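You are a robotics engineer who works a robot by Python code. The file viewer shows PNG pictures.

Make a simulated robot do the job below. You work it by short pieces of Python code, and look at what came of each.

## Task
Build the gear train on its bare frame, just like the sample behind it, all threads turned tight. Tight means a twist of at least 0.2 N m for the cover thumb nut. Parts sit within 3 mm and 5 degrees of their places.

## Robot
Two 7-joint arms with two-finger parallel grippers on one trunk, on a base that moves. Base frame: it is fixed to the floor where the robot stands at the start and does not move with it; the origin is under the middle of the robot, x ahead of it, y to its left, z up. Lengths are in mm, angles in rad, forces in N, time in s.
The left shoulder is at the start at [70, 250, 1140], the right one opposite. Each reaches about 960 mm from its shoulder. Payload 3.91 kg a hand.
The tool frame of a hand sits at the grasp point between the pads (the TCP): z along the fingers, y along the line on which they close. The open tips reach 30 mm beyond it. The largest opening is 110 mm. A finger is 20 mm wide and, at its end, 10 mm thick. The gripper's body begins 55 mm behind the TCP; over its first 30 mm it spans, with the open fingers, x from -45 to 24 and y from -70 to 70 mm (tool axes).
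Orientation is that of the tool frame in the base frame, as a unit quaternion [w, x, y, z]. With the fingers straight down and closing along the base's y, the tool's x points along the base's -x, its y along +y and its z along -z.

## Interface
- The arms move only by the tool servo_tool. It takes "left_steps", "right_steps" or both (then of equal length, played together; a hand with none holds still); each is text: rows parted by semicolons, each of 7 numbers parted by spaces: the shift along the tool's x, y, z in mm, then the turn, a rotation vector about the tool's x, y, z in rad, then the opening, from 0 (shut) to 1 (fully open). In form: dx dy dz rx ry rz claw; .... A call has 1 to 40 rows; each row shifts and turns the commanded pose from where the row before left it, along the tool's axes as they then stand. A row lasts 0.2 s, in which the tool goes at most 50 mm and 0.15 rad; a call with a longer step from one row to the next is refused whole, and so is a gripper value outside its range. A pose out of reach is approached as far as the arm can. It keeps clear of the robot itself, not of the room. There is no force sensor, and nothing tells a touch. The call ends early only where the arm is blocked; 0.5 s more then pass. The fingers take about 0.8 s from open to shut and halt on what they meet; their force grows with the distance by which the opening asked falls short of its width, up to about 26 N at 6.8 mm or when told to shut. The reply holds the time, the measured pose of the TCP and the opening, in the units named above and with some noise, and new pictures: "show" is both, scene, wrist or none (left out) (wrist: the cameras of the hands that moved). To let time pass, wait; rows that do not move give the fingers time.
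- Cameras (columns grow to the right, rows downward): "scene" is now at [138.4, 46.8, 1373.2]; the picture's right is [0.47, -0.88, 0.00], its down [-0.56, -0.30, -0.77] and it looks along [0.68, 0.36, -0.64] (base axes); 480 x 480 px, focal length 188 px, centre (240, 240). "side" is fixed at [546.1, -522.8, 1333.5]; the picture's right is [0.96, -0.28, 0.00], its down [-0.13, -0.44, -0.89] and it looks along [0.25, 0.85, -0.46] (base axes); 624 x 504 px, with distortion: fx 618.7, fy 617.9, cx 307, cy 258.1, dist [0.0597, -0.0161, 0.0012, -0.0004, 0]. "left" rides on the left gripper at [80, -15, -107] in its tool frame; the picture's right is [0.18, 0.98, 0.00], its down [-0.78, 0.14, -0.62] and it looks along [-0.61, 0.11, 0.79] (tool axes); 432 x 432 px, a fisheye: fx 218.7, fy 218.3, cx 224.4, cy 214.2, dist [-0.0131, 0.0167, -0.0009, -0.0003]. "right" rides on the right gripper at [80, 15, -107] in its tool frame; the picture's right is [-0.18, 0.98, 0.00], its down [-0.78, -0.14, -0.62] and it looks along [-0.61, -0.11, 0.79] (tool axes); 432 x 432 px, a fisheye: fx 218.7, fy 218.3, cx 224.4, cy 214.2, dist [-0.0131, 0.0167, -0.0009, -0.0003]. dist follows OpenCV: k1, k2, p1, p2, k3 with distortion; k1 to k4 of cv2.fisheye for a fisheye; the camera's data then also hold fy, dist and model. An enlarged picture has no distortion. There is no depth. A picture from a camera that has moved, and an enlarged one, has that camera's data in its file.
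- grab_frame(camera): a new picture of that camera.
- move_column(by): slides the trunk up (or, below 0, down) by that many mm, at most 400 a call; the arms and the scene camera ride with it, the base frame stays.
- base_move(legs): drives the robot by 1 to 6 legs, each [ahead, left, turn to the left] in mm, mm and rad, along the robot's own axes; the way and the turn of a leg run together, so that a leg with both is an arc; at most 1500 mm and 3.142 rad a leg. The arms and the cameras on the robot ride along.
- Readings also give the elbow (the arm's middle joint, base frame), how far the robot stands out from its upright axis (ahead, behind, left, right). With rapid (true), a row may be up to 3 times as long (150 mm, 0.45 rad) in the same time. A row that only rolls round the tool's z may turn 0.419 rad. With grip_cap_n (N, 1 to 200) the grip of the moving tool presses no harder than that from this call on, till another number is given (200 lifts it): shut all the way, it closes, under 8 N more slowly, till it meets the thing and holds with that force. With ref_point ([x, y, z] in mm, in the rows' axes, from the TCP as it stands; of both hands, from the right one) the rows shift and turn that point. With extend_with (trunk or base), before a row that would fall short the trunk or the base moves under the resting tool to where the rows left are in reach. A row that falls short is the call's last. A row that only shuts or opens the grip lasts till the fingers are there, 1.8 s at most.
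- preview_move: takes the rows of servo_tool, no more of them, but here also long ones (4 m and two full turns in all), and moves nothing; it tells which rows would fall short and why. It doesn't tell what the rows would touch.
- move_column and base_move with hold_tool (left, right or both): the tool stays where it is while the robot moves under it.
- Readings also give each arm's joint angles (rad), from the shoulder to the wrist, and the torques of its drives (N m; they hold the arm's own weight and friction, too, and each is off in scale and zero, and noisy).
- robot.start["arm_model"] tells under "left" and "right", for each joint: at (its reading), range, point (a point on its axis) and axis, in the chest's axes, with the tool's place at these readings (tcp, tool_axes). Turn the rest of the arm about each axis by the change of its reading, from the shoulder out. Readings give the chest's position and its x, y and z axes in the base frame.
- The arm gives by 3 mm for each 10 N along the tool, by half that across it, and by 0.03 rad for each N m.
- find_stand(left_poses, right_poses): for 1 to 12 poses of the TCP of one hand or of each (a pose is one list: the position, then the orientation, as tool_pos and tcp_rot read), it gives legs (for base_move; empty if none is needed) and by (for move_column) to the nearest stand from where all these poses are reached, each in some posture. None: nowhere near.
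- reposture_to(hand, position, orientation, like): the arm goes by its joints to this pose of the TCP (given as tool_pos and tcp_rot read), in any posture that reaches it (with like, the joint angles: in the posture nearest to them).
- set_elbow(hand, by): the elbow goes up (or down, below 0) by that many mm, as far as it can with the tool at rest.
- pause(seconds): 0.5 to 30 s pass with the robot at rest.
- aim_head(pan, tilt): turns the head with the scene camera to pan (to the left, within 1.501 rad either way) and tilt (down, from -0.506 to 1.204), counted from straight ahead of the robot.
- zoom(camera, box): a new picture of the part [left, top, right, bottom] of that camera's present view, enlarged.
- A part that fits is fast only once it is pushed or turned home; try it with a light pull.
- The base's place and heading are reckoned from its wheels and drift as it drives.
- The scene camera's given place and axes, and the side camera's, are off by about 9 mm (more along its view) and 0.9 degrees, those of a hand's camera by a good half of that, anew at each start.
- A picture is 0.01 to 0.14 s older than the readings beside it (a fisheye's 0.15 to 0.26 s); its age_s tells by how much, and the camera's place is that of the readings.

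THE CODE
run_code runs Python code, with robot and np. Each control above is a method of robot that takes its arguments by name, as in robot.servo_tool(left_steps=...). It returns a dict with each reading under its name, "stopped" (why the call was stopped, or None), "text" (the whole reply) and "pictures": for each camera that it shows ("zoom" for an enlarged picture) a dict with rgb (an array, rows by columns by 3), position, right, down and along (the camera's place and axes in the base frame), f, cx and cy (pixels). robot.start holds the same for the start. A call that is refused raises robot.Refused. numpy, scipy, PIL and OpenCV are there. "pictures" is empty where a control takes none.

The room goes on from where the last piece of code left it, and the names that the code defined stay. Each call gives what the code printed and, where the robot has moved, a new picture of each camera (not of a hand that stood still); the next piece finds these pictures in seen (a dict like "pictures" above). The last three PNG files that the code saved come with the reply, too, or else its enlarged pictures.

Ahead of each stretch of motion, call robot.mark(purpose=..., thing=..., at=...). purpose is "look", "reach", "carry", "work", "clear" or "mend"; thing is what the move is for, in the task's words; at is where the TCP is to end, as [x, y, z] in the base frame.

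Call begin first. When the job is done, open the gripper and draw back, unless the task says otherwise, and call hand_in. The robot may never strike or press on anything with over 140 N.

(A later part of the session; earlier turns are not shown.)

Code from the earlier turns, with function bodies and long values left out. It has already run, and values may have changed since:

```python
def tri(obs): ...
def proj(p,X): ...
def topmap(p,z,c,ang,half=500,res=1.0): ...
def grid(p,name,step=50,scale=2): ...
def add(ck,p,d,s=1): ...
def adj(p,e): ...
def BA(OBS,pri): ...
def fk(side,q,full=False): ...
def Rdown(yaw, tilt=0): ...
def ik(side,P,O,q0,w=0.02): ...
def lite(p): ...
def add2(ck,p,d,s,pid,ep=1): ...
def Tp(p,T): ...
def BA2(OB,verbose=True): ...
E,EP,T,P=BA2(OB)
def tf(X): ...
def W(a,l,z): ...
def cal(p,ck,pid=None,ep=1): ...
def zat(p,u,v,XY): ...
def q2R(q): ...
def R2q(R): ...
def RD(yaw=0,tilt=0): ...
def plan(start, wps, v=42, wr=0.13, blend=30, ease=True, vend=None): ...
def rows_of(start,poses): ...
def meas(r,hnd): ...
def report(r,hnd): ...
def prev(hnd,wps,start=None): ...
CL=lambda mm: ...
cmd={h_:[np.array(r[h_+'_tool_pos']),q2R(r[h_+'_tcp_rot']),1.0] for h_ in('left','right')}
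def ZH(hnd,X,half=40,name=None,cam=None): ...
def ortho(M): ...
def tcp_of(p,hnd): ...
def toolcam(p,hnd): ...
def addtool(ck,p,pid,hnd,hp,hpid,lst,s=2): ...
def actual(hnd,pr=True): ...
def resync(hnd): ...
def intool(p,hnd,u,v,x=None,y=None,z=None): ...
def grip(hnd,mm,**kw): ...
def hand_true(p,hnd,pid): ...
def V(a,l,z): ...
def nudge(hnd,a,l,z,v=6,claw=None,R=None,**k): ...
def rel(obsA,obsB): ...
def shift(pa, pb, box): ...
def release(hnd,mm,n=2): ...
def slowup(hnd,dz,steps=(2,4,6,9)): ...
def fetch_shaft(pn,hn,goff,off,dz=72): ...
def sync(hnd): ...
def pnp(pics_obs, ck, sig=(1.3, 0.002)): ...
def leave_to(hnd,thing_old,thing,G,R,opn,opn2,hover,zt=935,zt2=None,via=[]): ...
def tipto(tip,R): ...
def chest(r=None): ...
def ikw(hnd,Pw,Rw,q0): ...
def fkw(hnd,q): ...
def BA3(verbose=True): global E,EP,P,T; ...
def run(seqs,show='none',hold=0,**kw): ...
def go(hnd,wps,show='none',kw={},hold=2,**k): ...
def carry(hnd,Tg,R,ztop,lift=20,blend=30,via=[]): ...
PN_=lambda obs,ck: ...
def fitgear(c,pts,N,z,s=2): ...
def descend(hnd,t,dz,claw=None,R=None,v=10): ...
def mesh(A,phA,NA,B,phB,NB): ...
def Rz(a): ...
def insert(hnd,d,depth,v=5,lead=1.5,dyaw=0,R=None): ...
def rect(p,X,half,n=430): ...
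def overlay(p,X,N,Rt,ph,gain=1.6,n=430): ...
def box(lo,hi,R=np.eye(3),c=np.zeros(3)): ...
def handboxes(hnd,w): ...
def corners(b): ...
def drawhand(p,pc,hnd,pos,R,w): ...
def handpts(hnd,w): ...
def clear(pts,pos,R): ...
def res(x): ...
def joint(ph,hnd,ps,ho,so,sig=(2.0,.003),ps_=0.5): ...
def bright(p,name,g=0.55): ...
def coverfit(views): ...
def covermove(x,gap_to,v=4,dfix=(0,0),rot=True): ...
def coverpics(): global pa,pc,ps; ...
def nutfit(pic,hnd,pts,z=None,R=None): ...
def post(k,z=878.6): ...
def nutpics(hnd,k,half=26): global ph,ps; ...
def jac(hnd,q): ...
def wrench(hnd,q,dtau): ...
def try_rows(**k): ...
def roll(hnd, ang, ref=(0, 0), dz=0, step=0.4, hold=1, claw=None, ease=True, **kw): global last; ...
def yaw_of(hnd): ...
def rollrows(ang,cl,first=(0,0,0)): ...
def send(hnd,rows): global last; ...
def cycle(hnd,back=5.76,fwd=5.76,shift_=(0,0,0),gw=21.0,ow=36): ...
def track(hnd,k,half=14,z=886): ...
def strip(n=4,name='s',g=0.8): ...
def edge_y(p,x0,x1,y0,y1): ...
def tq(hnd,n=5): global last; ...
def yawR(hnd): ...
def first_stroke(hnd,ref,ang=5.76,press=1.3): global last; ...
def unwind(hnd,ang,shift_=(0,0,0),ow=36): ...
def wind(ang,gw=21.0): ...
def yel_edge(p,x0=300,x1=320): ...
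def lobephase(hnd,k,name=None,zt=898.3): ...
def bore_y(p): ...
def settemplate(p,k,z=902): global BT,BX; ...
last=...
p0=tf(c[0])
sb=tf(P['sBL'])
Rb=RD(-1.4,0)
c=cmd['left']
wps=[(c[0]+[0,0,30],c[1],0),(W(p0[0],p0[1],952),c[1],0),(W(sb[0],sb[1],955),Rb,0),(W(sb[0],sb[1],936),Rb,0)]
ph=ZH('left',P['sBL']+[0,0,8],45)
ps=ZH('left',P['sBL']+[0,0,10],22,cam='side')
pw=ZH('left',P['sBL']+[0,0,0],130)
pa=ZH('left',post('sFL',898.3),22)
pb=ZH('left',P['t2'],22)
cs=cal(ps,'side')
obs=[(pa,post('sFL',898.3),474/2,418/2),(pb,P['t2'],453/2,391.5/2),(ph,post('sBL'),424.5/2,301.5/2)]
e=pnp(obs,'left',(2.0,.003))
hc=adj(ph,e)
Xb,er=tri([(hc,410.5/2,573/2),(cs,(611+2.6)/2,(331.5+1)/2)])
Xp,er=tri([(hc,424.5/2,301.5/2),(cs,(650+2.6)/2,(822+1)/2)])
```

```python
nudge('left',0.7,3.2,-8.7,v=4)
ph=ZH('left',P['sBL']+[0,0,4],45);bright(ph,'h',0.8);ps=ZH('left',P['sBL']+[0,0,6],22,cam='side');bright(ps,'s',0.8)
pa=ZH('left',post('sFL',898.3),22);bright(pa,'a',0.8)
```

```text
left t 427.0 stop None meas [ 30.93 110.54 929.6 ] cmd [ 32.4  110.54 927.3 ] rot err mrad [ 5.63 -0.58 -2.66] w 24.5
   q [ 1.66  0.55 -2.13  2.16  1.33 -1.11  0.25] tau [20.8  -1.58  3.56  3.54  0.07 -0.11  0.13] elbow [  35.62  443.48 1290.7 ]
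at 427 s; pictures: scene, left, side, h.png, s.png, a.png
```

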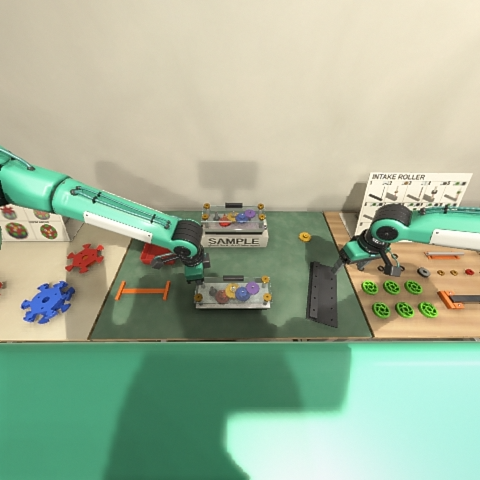

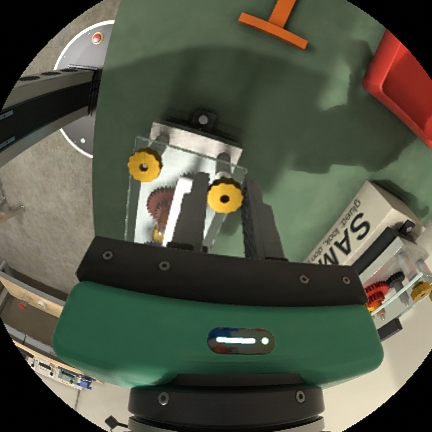

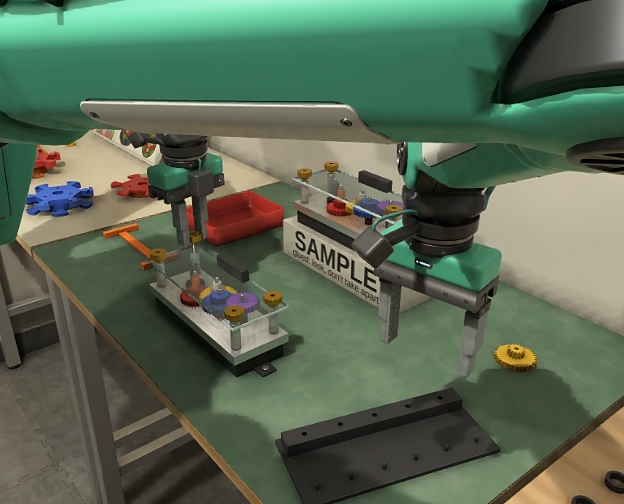

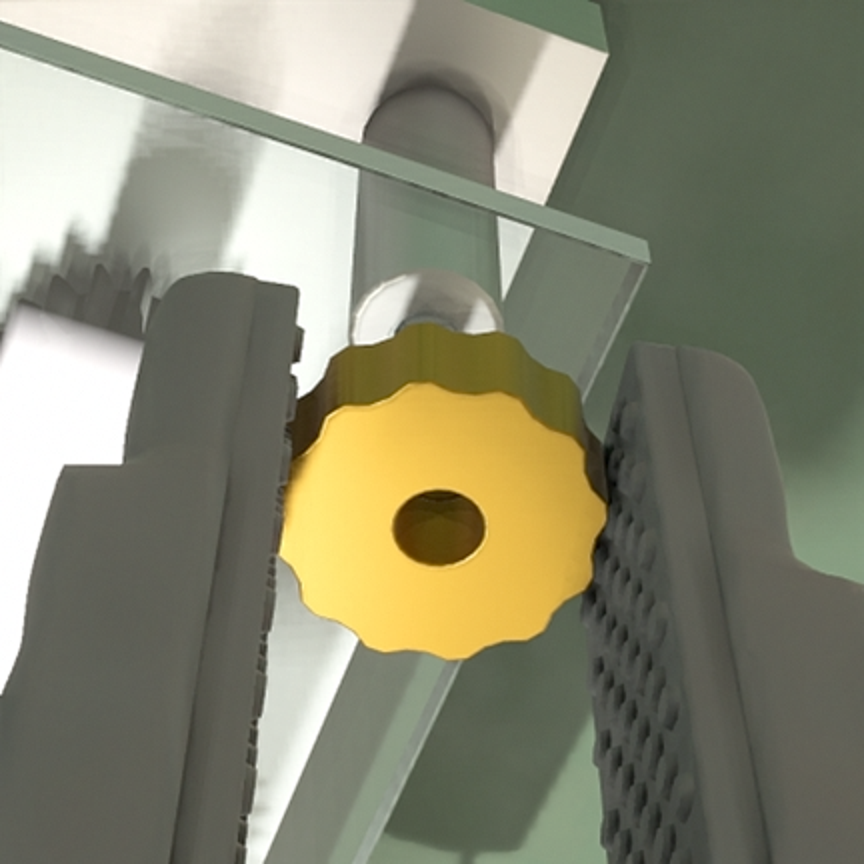

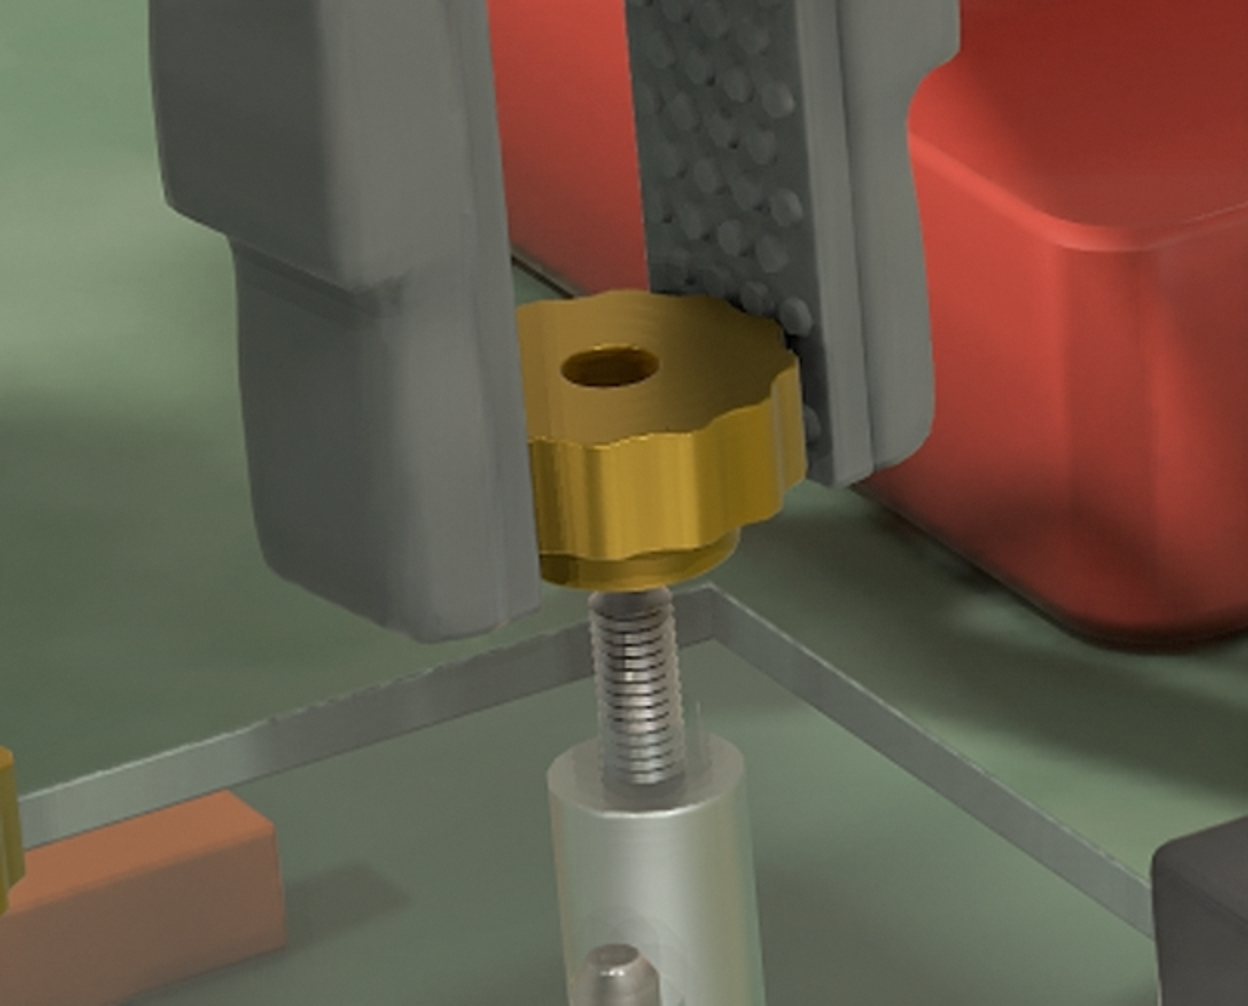

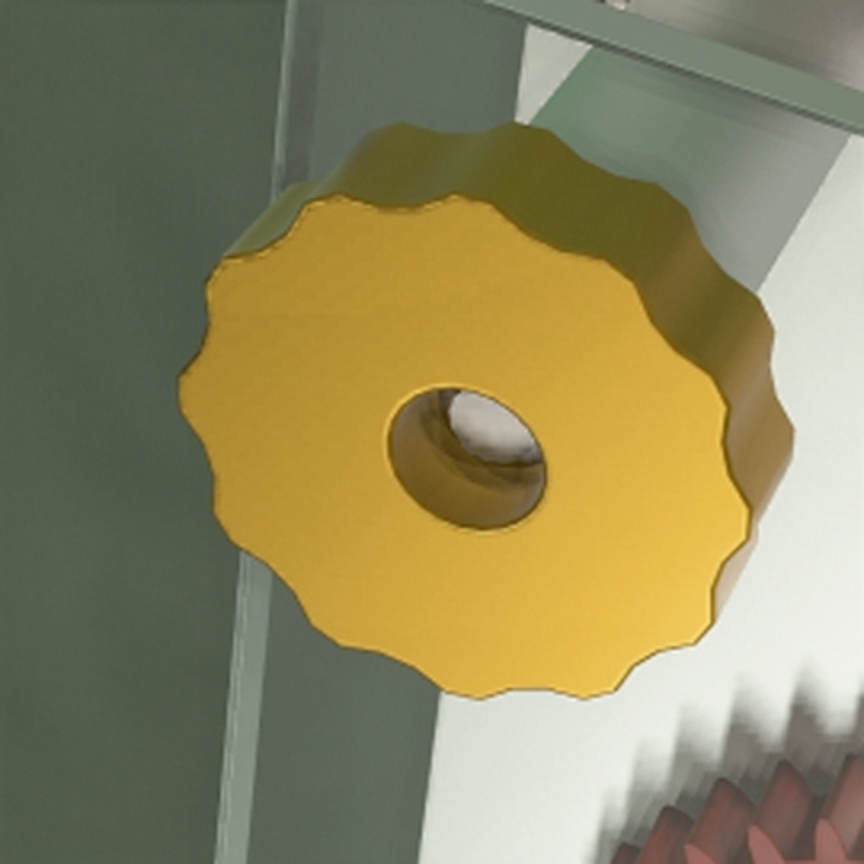

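```python
cs=cal(ps,'side');print(2*proj(cs,post('sBL')))
obs=[(pa,post('sFL',898.3),467/2,457.5/2),(ph,post('sBL'),427/2,337/2)]
e=pnp(obs,'left',(2.0,.003));hc=adj(ph,e)
Xb,er=tri([(hc,439.5/2,528/2),(cs,(609.5+2.6)/2,(366+1)/2)]);print(tf(Xb),er)
print(tf(actual('left',False)[0]),tf(meas(last,'left')[0]))
```

```text
[647.01 773.27]
  pnp [ 0.3   0.23 -1.65] [-2.57 -1.43  5.42] res [-0.12  0.46  0.24 -0.88]
[ 32.4  108.31 910.  ] [0.1 0.1]
[ 31.61 110.01 928.95] [ 30.93 110.54 929.6 ]
at 427 s; pictures: none, as the robot has not moved
```

```python
tau0=np.array(last['left_joint torques'])
c=cmd['left'];p1_=c[0]+V(-0.55,-0.7,-1.5);p2_=c[0]+V(-0.55,-0.7,-8.0)
s=[[p1_,c[1],0]]+plan([p1_,c[1],0],[(p2_,c[1],0)],v=2.3,ease=False)
run({'left':s},hold=2)
print(np.array(last['left_joint torques'])-tau0)
nutpics('left','sBL',22)
pa=ZH('left',post('sFL',898.3),22)
```

```text
left t 428.3 stop None meas [ 30.95 110.32 921.5 ] cmd [ 31.85 109.84 919.3 ] rot err mrad [ 4.37  0.97 -2.66] w 24.5
   q [ 1.64  0.55 -2.13  2.15  1.31 -1.1   0.25] tau [21.75 -0.17  3.17  0.93 -0.65 -0.88  0.09] elbow [  35.38  440.14 1286.2 ]
[ 0.95  1.41 -0.39 -2.61 -0.72 -0.77 -0.04]
side px of nut top at z=897,902,907: [[622.0, 487.0], [617.0, 423.0], [611.0, 359.0]]
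at 428 s; pictures: scene, left, side, h.png, s.png
```

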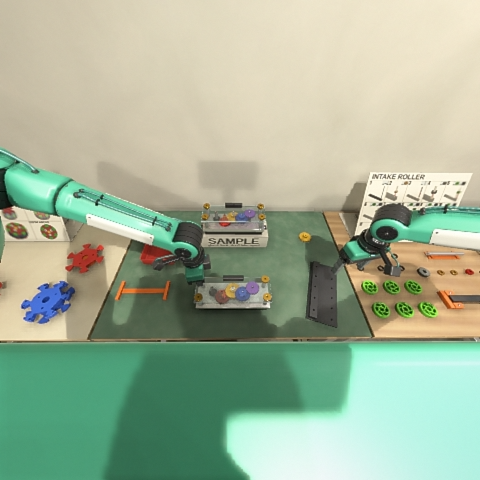

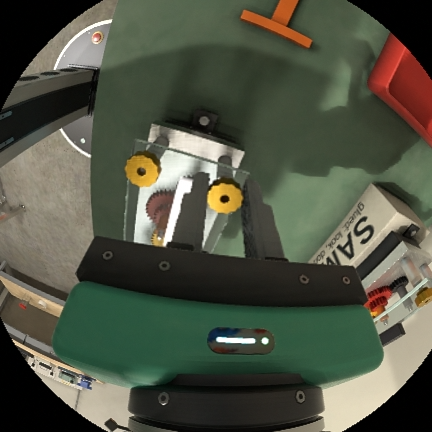

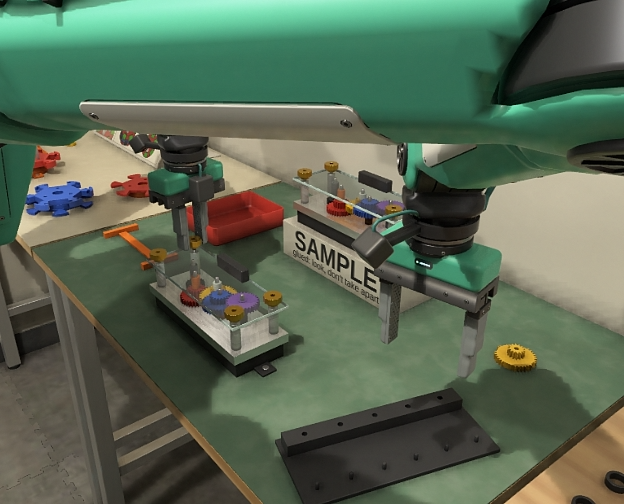

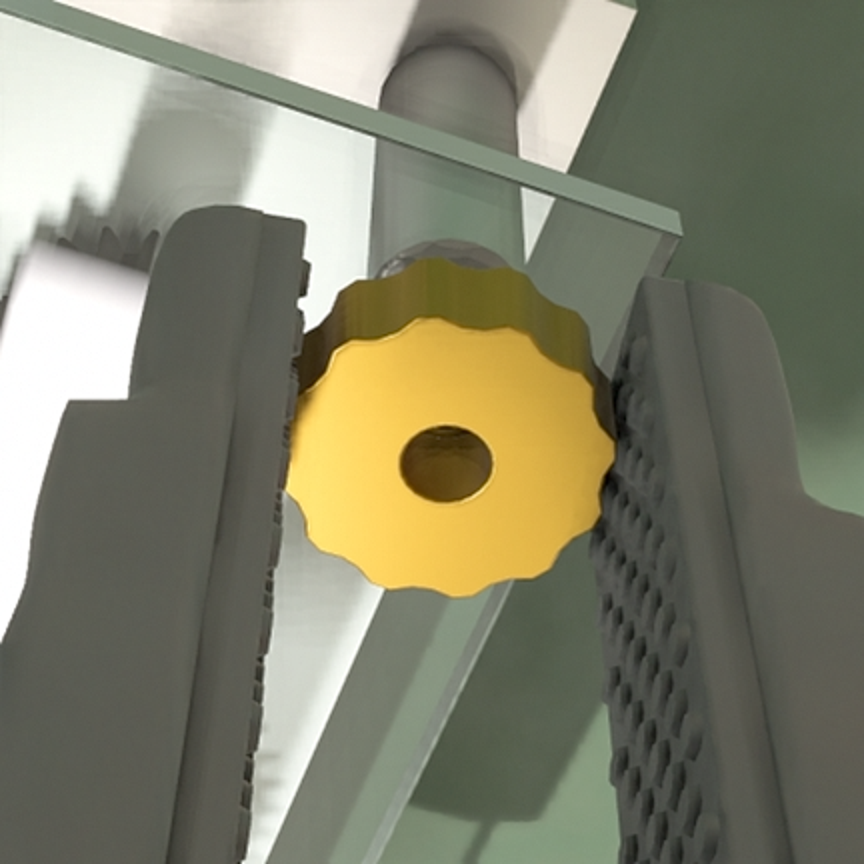

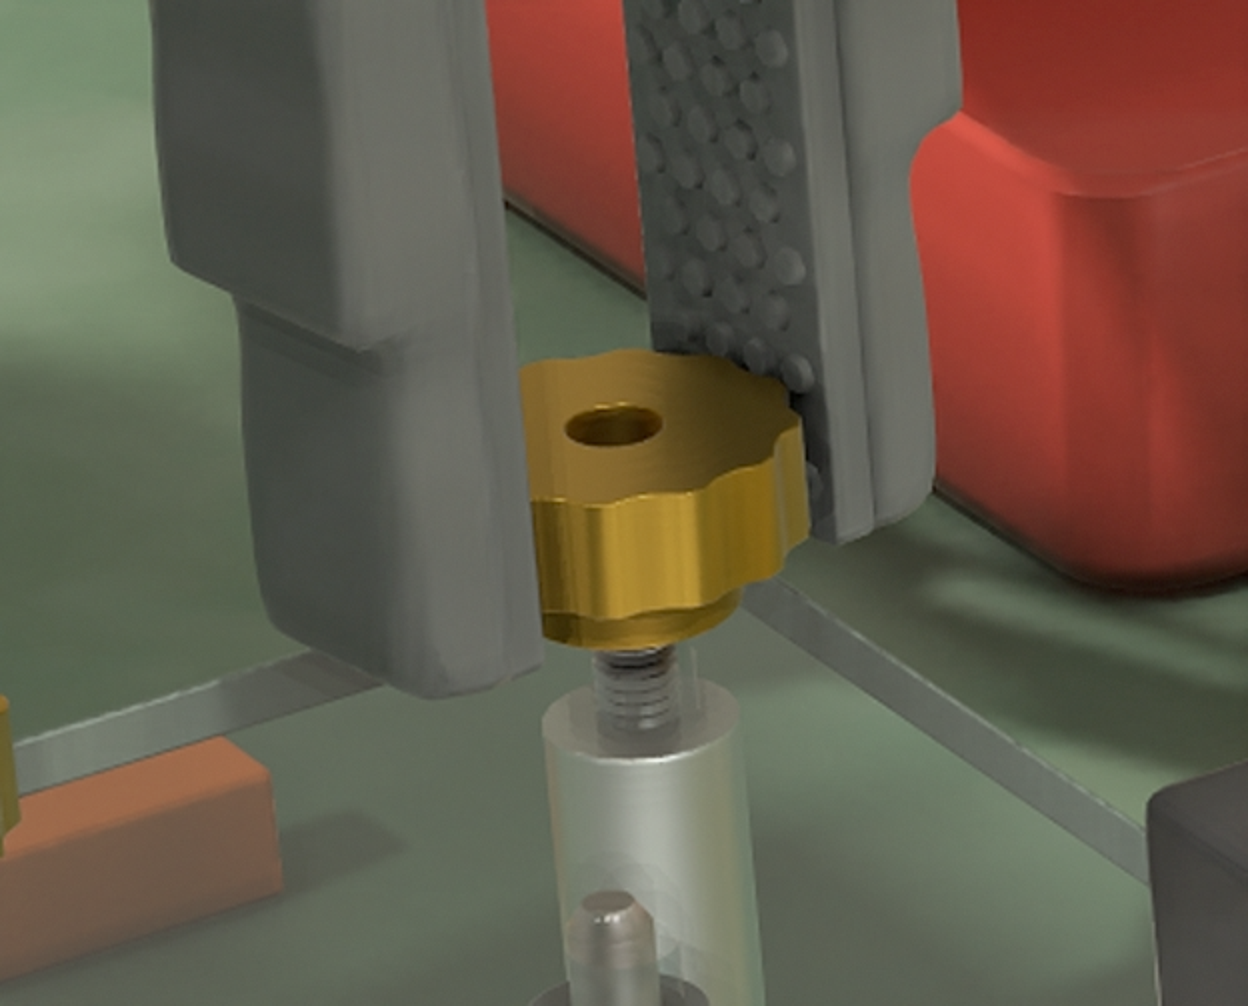

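```python
print([j['range'] for j in robot.start['arm_model']['left']['joints']][6] if 'joints' in robot.start['arm_model']['left'] else robot.start['arm_model']['left'].keys())
tr=[];settemplate(track('left','sBL',13),'sBL')
robot.mark(purpose='work',thing='fourth cover thumb nut',at=[float(x) for x in cmd['left'][0]])
first_stroke('left',(-1.9,0),ang=3.15,press=1.3)
track('left','sBL',13);print([bore_y(p) for p in tr])
nutpics('left','sBL',22)
```

```text
dict_keys(['at', 'range', 'point', 'axis', 'slides', 'tcp', 'tool_axes'])
left t 430.6 stop None meas [ 31.78 103.97 921.2 ] cmd [ 32.48 106.1  918.  ] rot err mrad [-5.93 -2.21 -1.44] w 24.5
   q [ 1.78  0.45 -2.29  2.15  1.37 -0.94 -2.85] tau [21.7   0.07  1.33  1.98 -0.22 -1.05  0.12] elbow [  45.34  404.92 1331.9 ]
[np.float64(84.0), np.float64(88.2)]
side px of nut top at z=897,902,907: [[622.0, 487.0], [617.0, 423.0], [611.0, 359.0]]
at 431 s; pictures: scene, left, side, h.png, s.png
```

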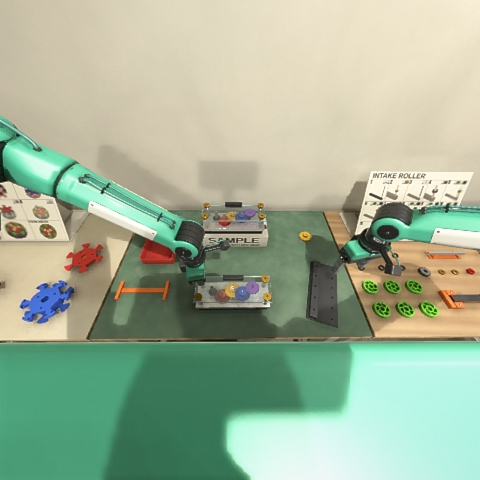

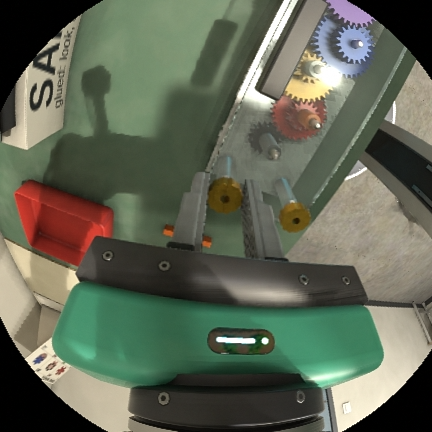

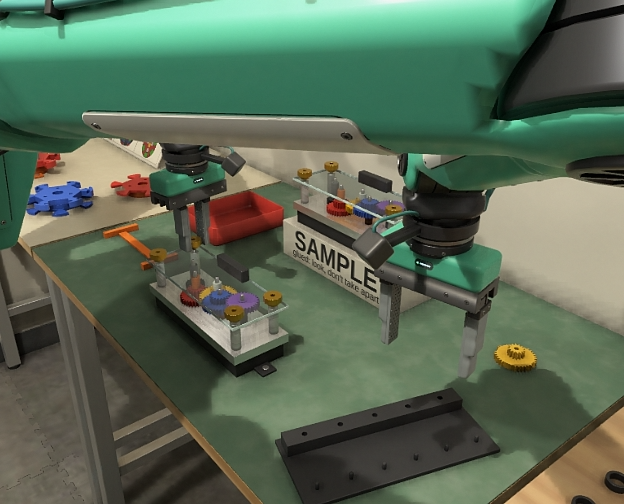

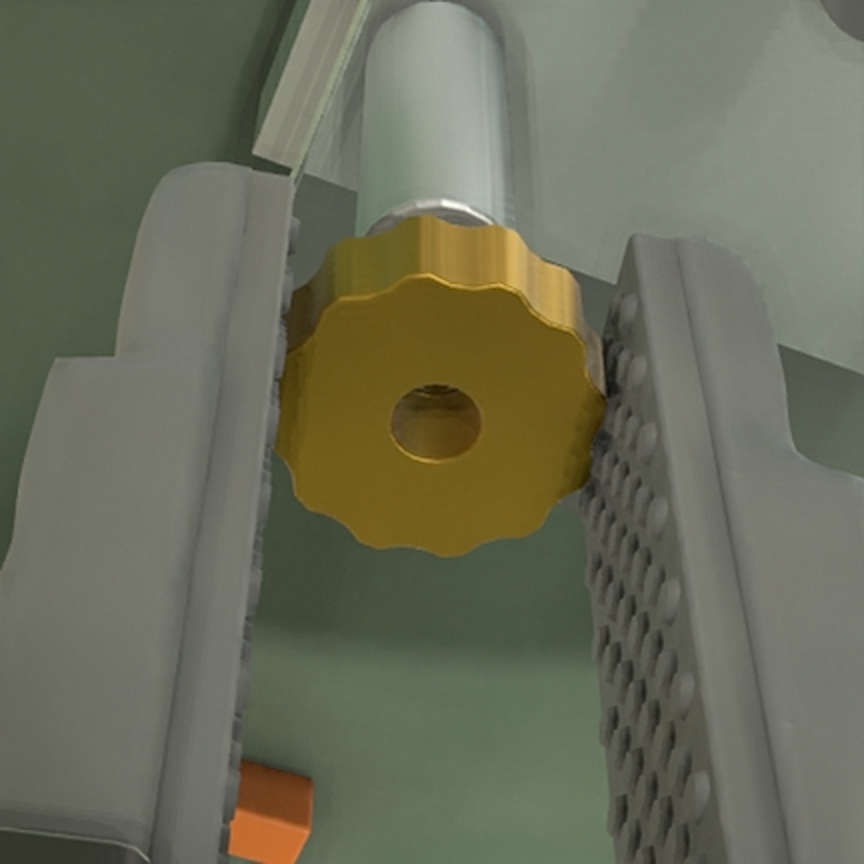

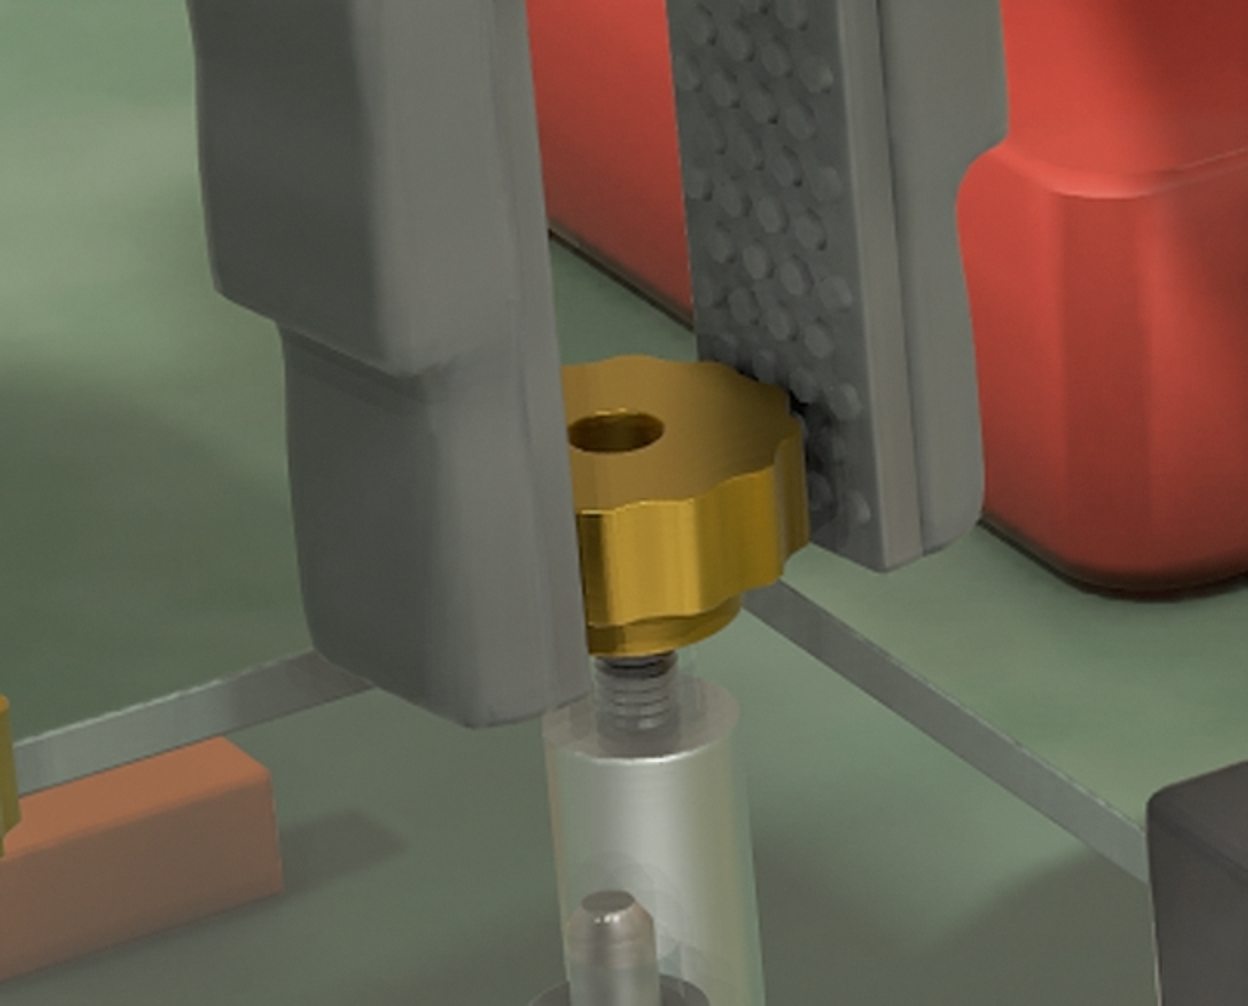

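```python
print(robot.start['arm_model']['left']['range'][6])
for i in range(3):
    r=send('left',unwind('left',5.8,(-2.0,0,0.9) if i==0 else (0,0,0))+wind(5.8))
    track('left','sBL',13);print('bore',[bore_y(p) for p in tr])
    if r['stopped']: break
nutpics('left','sBL',22)
```

```text
[-3.00197, 3.00197]
left t 438.8 stop None meas [ 31.63 108.23 918.3 ] cmd [ 32.16 108.07 917.1 ] rot err mrad [ 0.95 -4.37 -3.18] w 24.9
   q [ 1.73  0.49 -2.24  2.15  1.33 -1.   -2.86] tau [21.05 -1.19  2.01  3.44  0.11 -0.76  0.07] elbow [  43.44  417.28 1311.9 ]
bore [np.float64(84.0), np.float64(88.2), np.float64(96.2)]
left t 446.8 stop None meas [ 31.29 109.   918.2 ] cmd [ 32.16 108.07 917.1 ] rot err mrad [ 2.81 -0.3   1.28] w 25.0
   q [ 1.72  0.48 -2.24  2.15  1.34 -1.   -2.86] tau [22.56 -1.08  4.35  2.22 -0.44 -0.15  0.17] elbow [  42.81  417.85 1311.7 ]
bore [np.float64(84.0), np.float64(88.2), np.float64(96.2), np.float64(104.5)]
left t 454.9 stop None meas [ 32.18 108.54 919.3 ] cmd [ 32.16 108.07 917.1 ] rot err mrad [0.   0.   3.03] w 25.1
   q [ 1.73  0.48 -2.24  2.15  1.34 -0.99 -2.86] tau [22.63 -0.85  2.22  2.   -0.38 -0.71  0.11] elbow [  42.81  417.85 1311.7 ]
bore [np.float64(84.0), np.float64(88.2), np.float64(96.2), np.float64(104.5), np.float64(112.6)]
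side px of nut top at z=897,902,907: [[622.0, 487.0], [617.0, 423.0], [611.0, 359.0]]
at 455 s; pictures: scene, side, h.png, s.png
```

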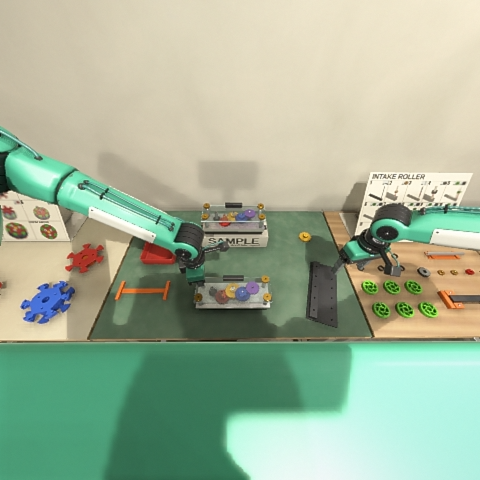

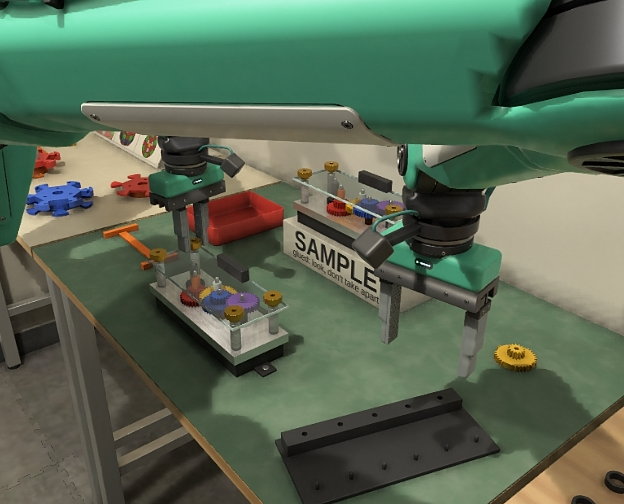

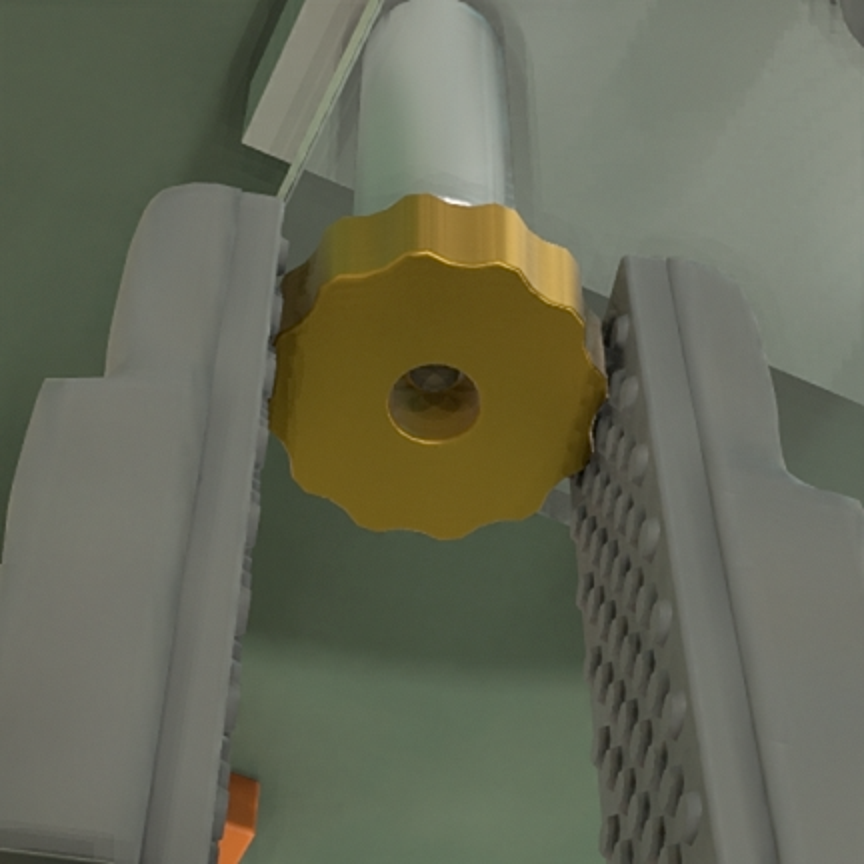

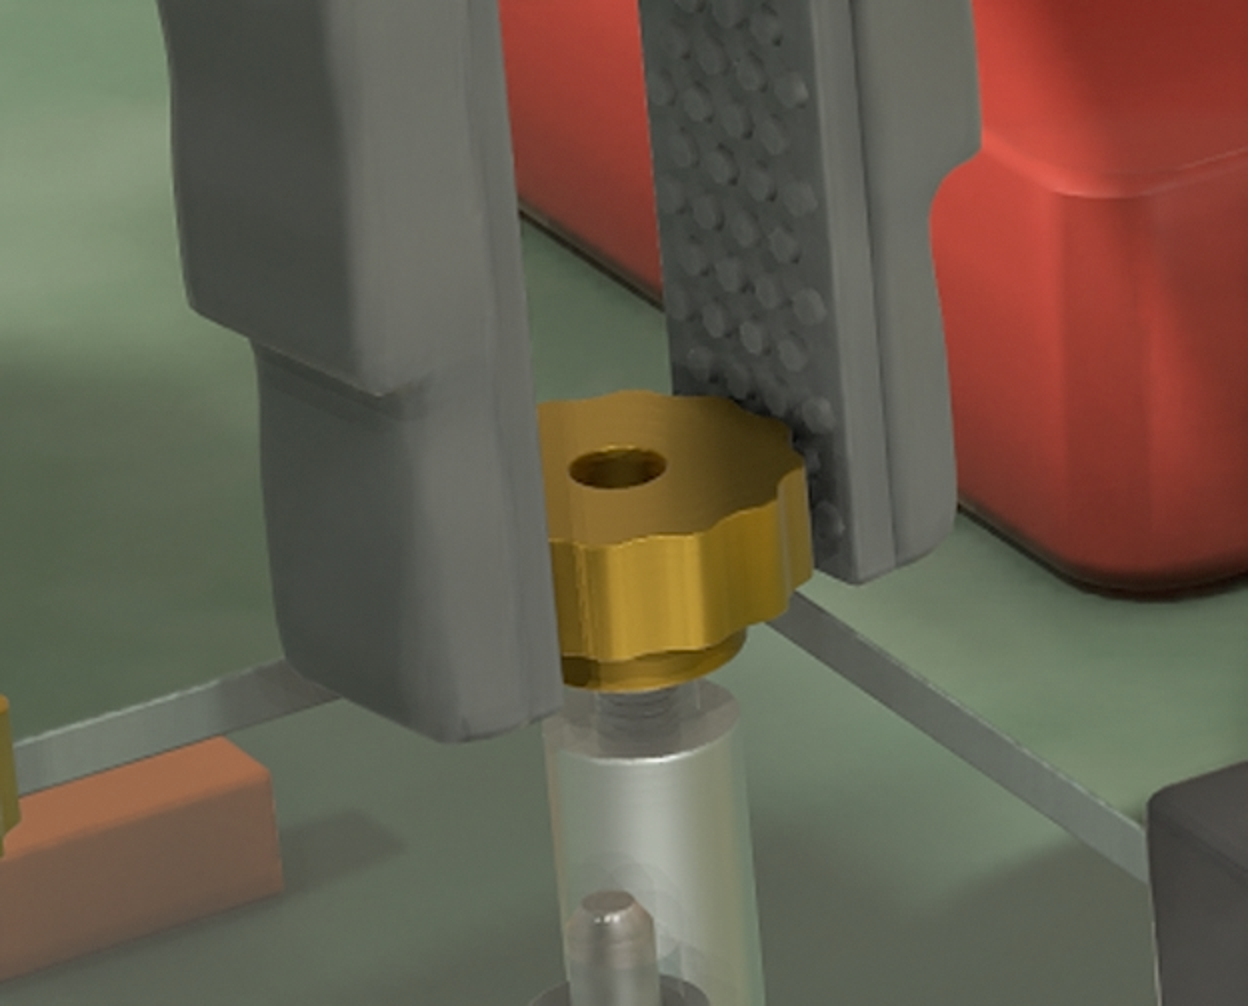

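```python
r=send('left',unwind('left',5.82,(0,0,0.7))+wind(5.72,gw=0))
print('twist',0.124-last['left_joint torques'][6])
track('left','sBL',13);print('bore',[bore_y(p) for p in tr])
nutpics('left','sBL',22)
```

```text
left t 462.7 stop None meas [ 32.09 108.58 918.8 ] cmd [ 32.16 108.07 916.4 ] rot err mrad [ 5.65 -0.32 14.04] w 25.2
   q [ 1.7   0.49 -2.23  2.14  1.33 -1.02 -2.75] tau [22.48 -1.37  3.62  3.09 -0.56 -0.06 -0.12] elbow [  44.79  419.87 1310.9 ]
twist 0.244
bore [np.float64(84.0), np.float64(88.2), np.float64(96.2), np.float64(104.5), np.float64(112.6), np.float64(119.5)]
side px of nut top at z=897,902,907: [[622.0, 487.0], [617.0, 423.0], [611.0, 359.0]]
at 463 s; pictures: scene, left, side, h.png, s.png
```

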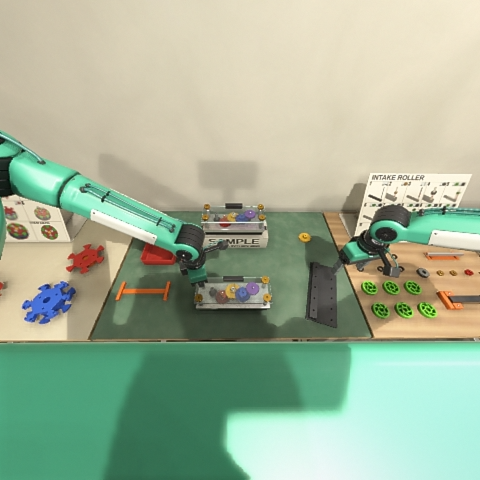

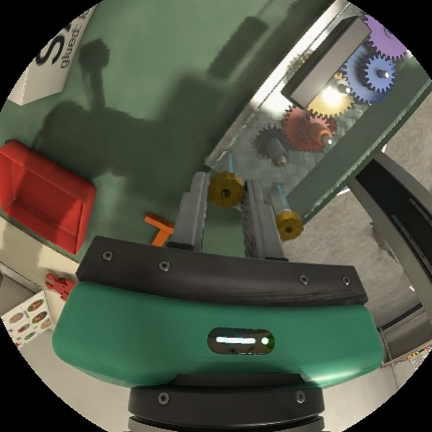

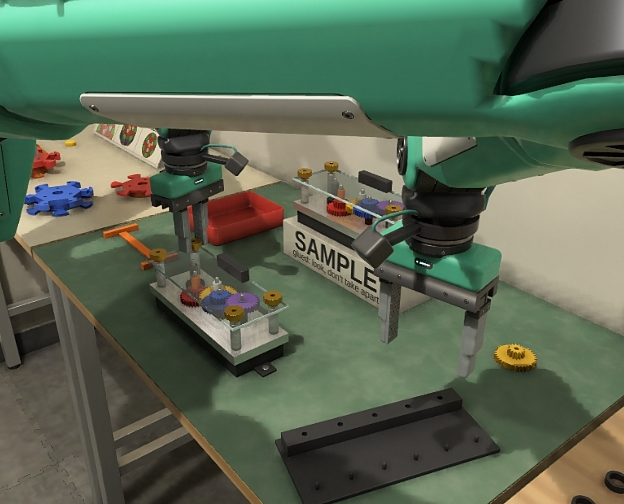

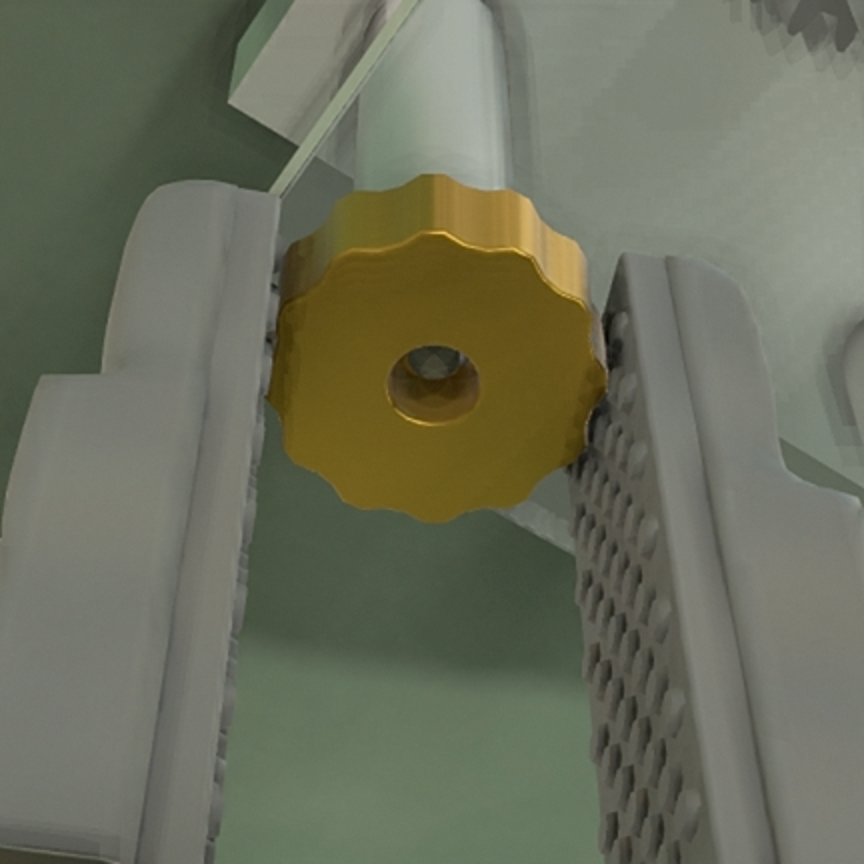

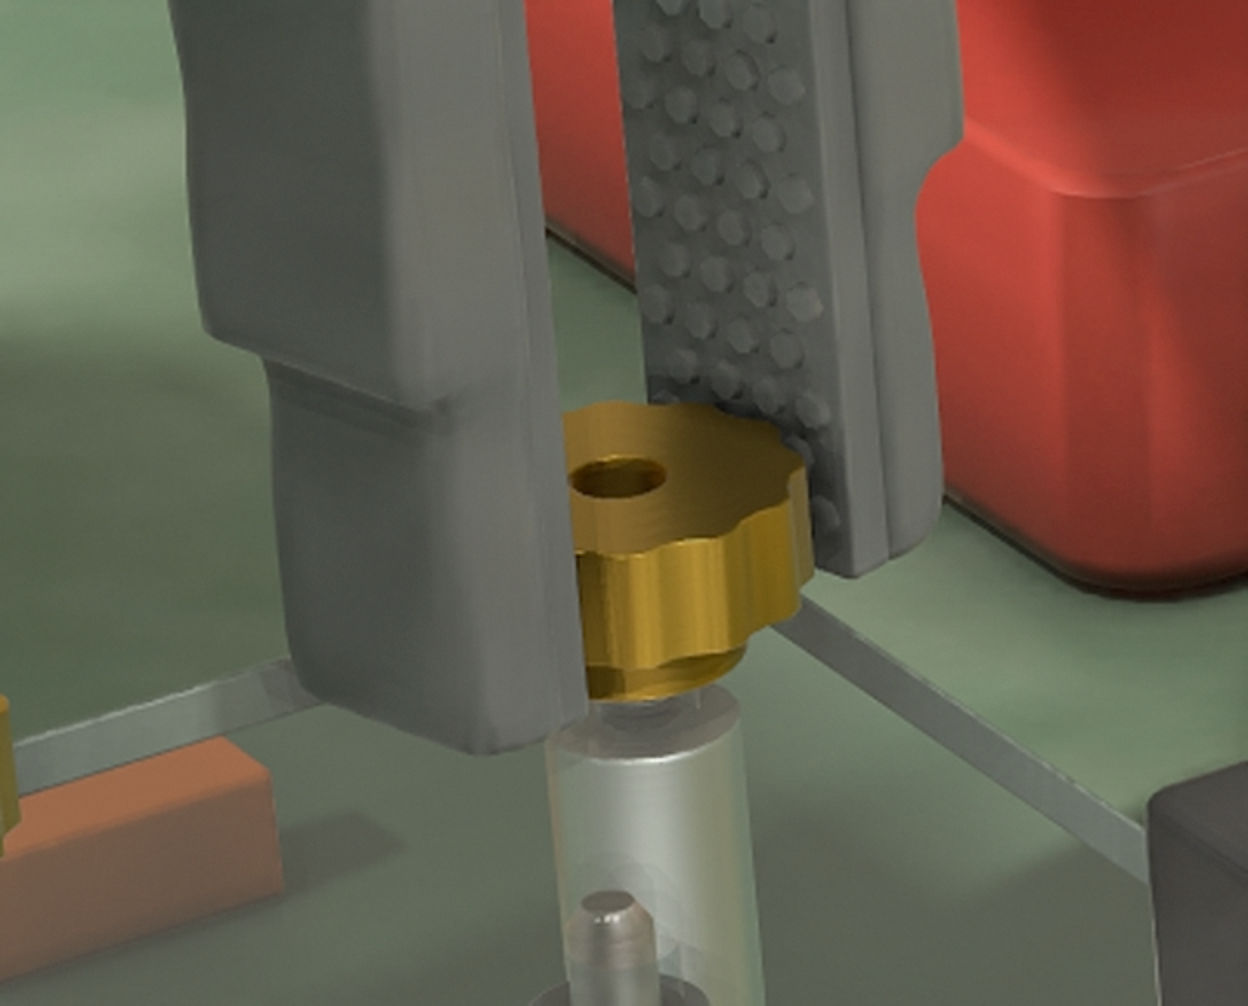

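```python
ps0=ps
r=send('left',[(0,0,0,0.1,0),(0,0,0,0.1,0),(0,0,0,0,CL(38))])
track('left','sBL',13);print('bore',[bore_y(p) for p in tr])
ps=ZH('left',P['sBL']+[0,0,2],22,cam='side');bright(ps,'s',0.8)
```

```text
left t 463.5 stop None meas [ 32.74 108.32 919.1 ] cmd [ 32.16 108.07 916.4 ] rot err mrad [ 5.59 -0.88  3.53] w 38.1
   q [ 1.72  0.48 -2.24  2.14  1.33 -1.   -2.96] tau [21.12 -2.19  3.35  3.54 -0.09 -0.1   0.17] elbow [  43.7   417.39 1315.3 ]
bore [np.float64(84.0), np.float64(88.2), np.float64(96.2), np.float64(104.5), np.float64(112.6), np.float64(119.5), np.float64(119.4)]
at 464 s; pictures: scene, left, side, s.png
```

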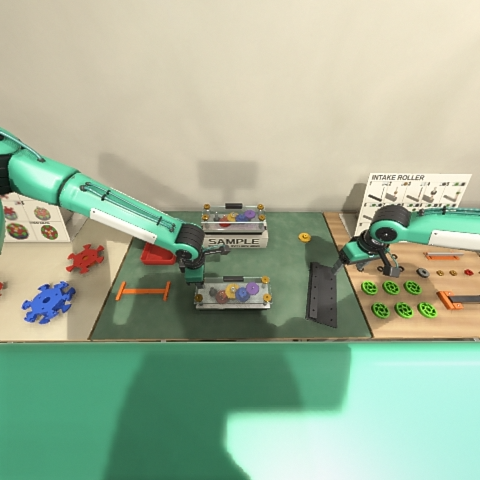

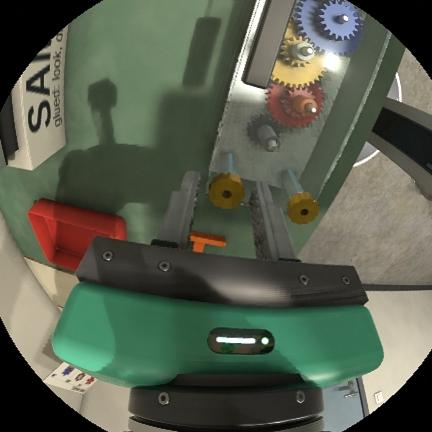

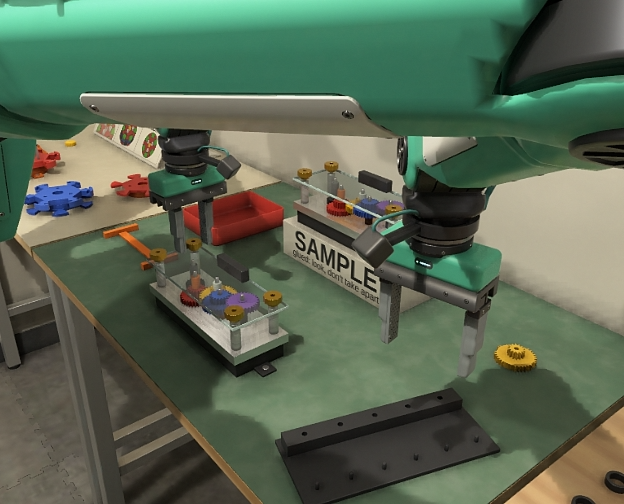

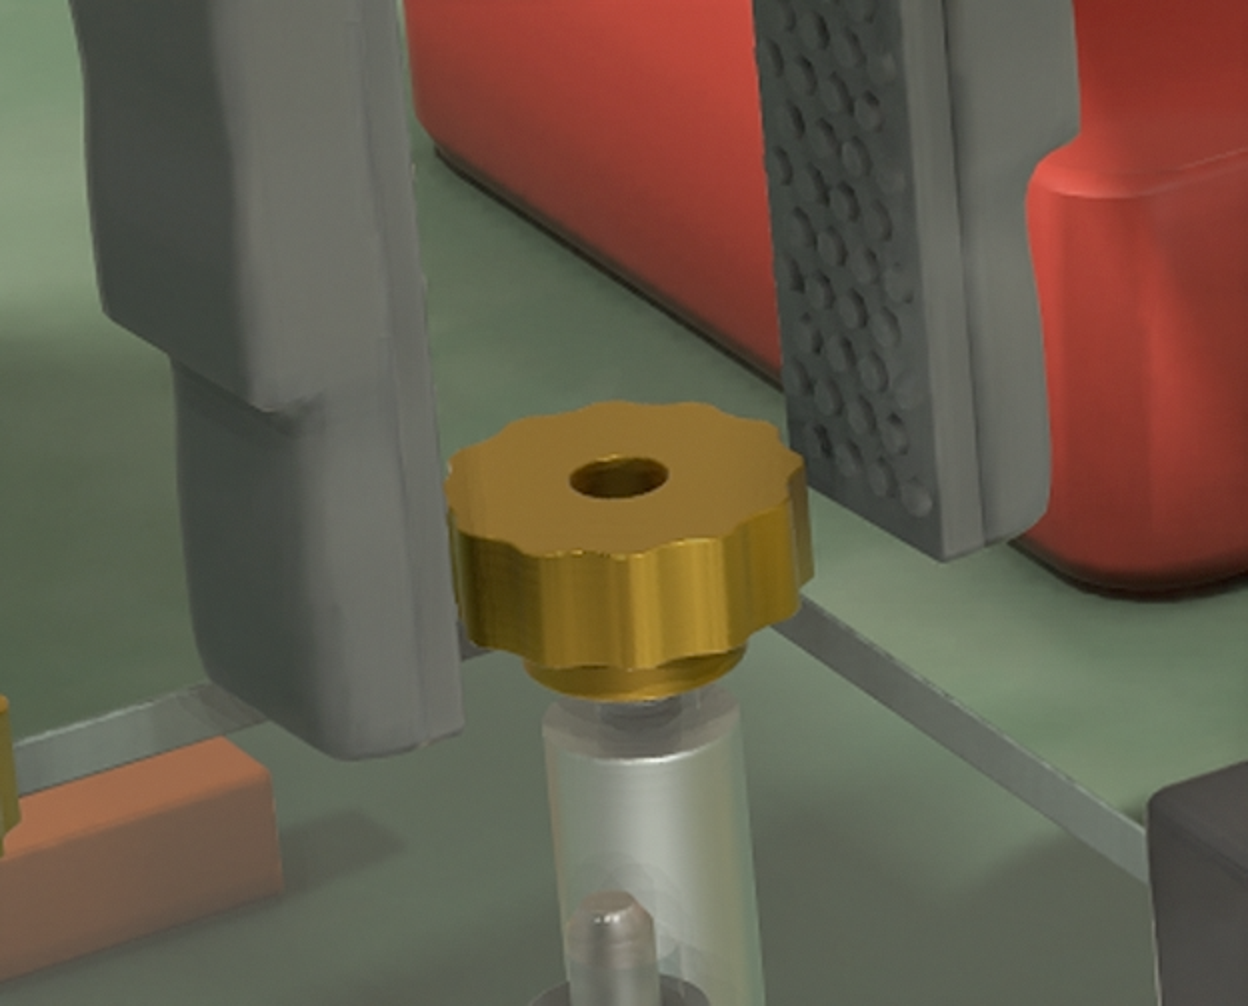

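```python
c=cmd['left'];p0=tf(c[0]);y0=yawR('left');print(y0)
Re=Rz(0.5)@c[1]
wps=[(W(p0[0],p0[1],970),c[1],CL(44)),(W(20,260,985),Re,CL(80))]
seq=plan(c,wps,blend=25)
hp=handpts('left',44)
print([min(clear(hp,s[0],s[1]).values()) for s in seq])
pv=robot.preview_move(left_steps=rows_of(c,seq));print(pv['text'][:300])
robot.mark(purpose='clear',thing='finished gear train',at=[float(x) for x in W(20,260,985)])
go('left',wps,blend=25,hold=1)
pz=ZH('left',W(0,0,860),75,cam='side');bright(pz,'s1',0.85)
pz2=ZH('left',(P['snBL']+P['snFL'])/2+V(0,-107,-30),60,cam='side');bright(pz2,'s2',0.85)
```

```text
1.633185307179587
[2.5, 28.8, 43.6, 56.0, 80.5, 103.5, 118.6, 126.3]
every row is in reach
left t 466.7 stop None meas [ 20.16 260.26 986.7 ] cmd [ 20. 260. 985.] rot err mrad [-0.26  2.82  2.16] w 79.6
   q [ 1.84  1.04 -2.21  2.32  1.39 -1.18 -2.87] tau [15.92 -3.91  3.4   3.27  0.05 -0.14  0.17] elbow [ -98.65  582.93 1318.6 ]
at 467 s; pictures: scene, left, side, s1.png, s2.png
```

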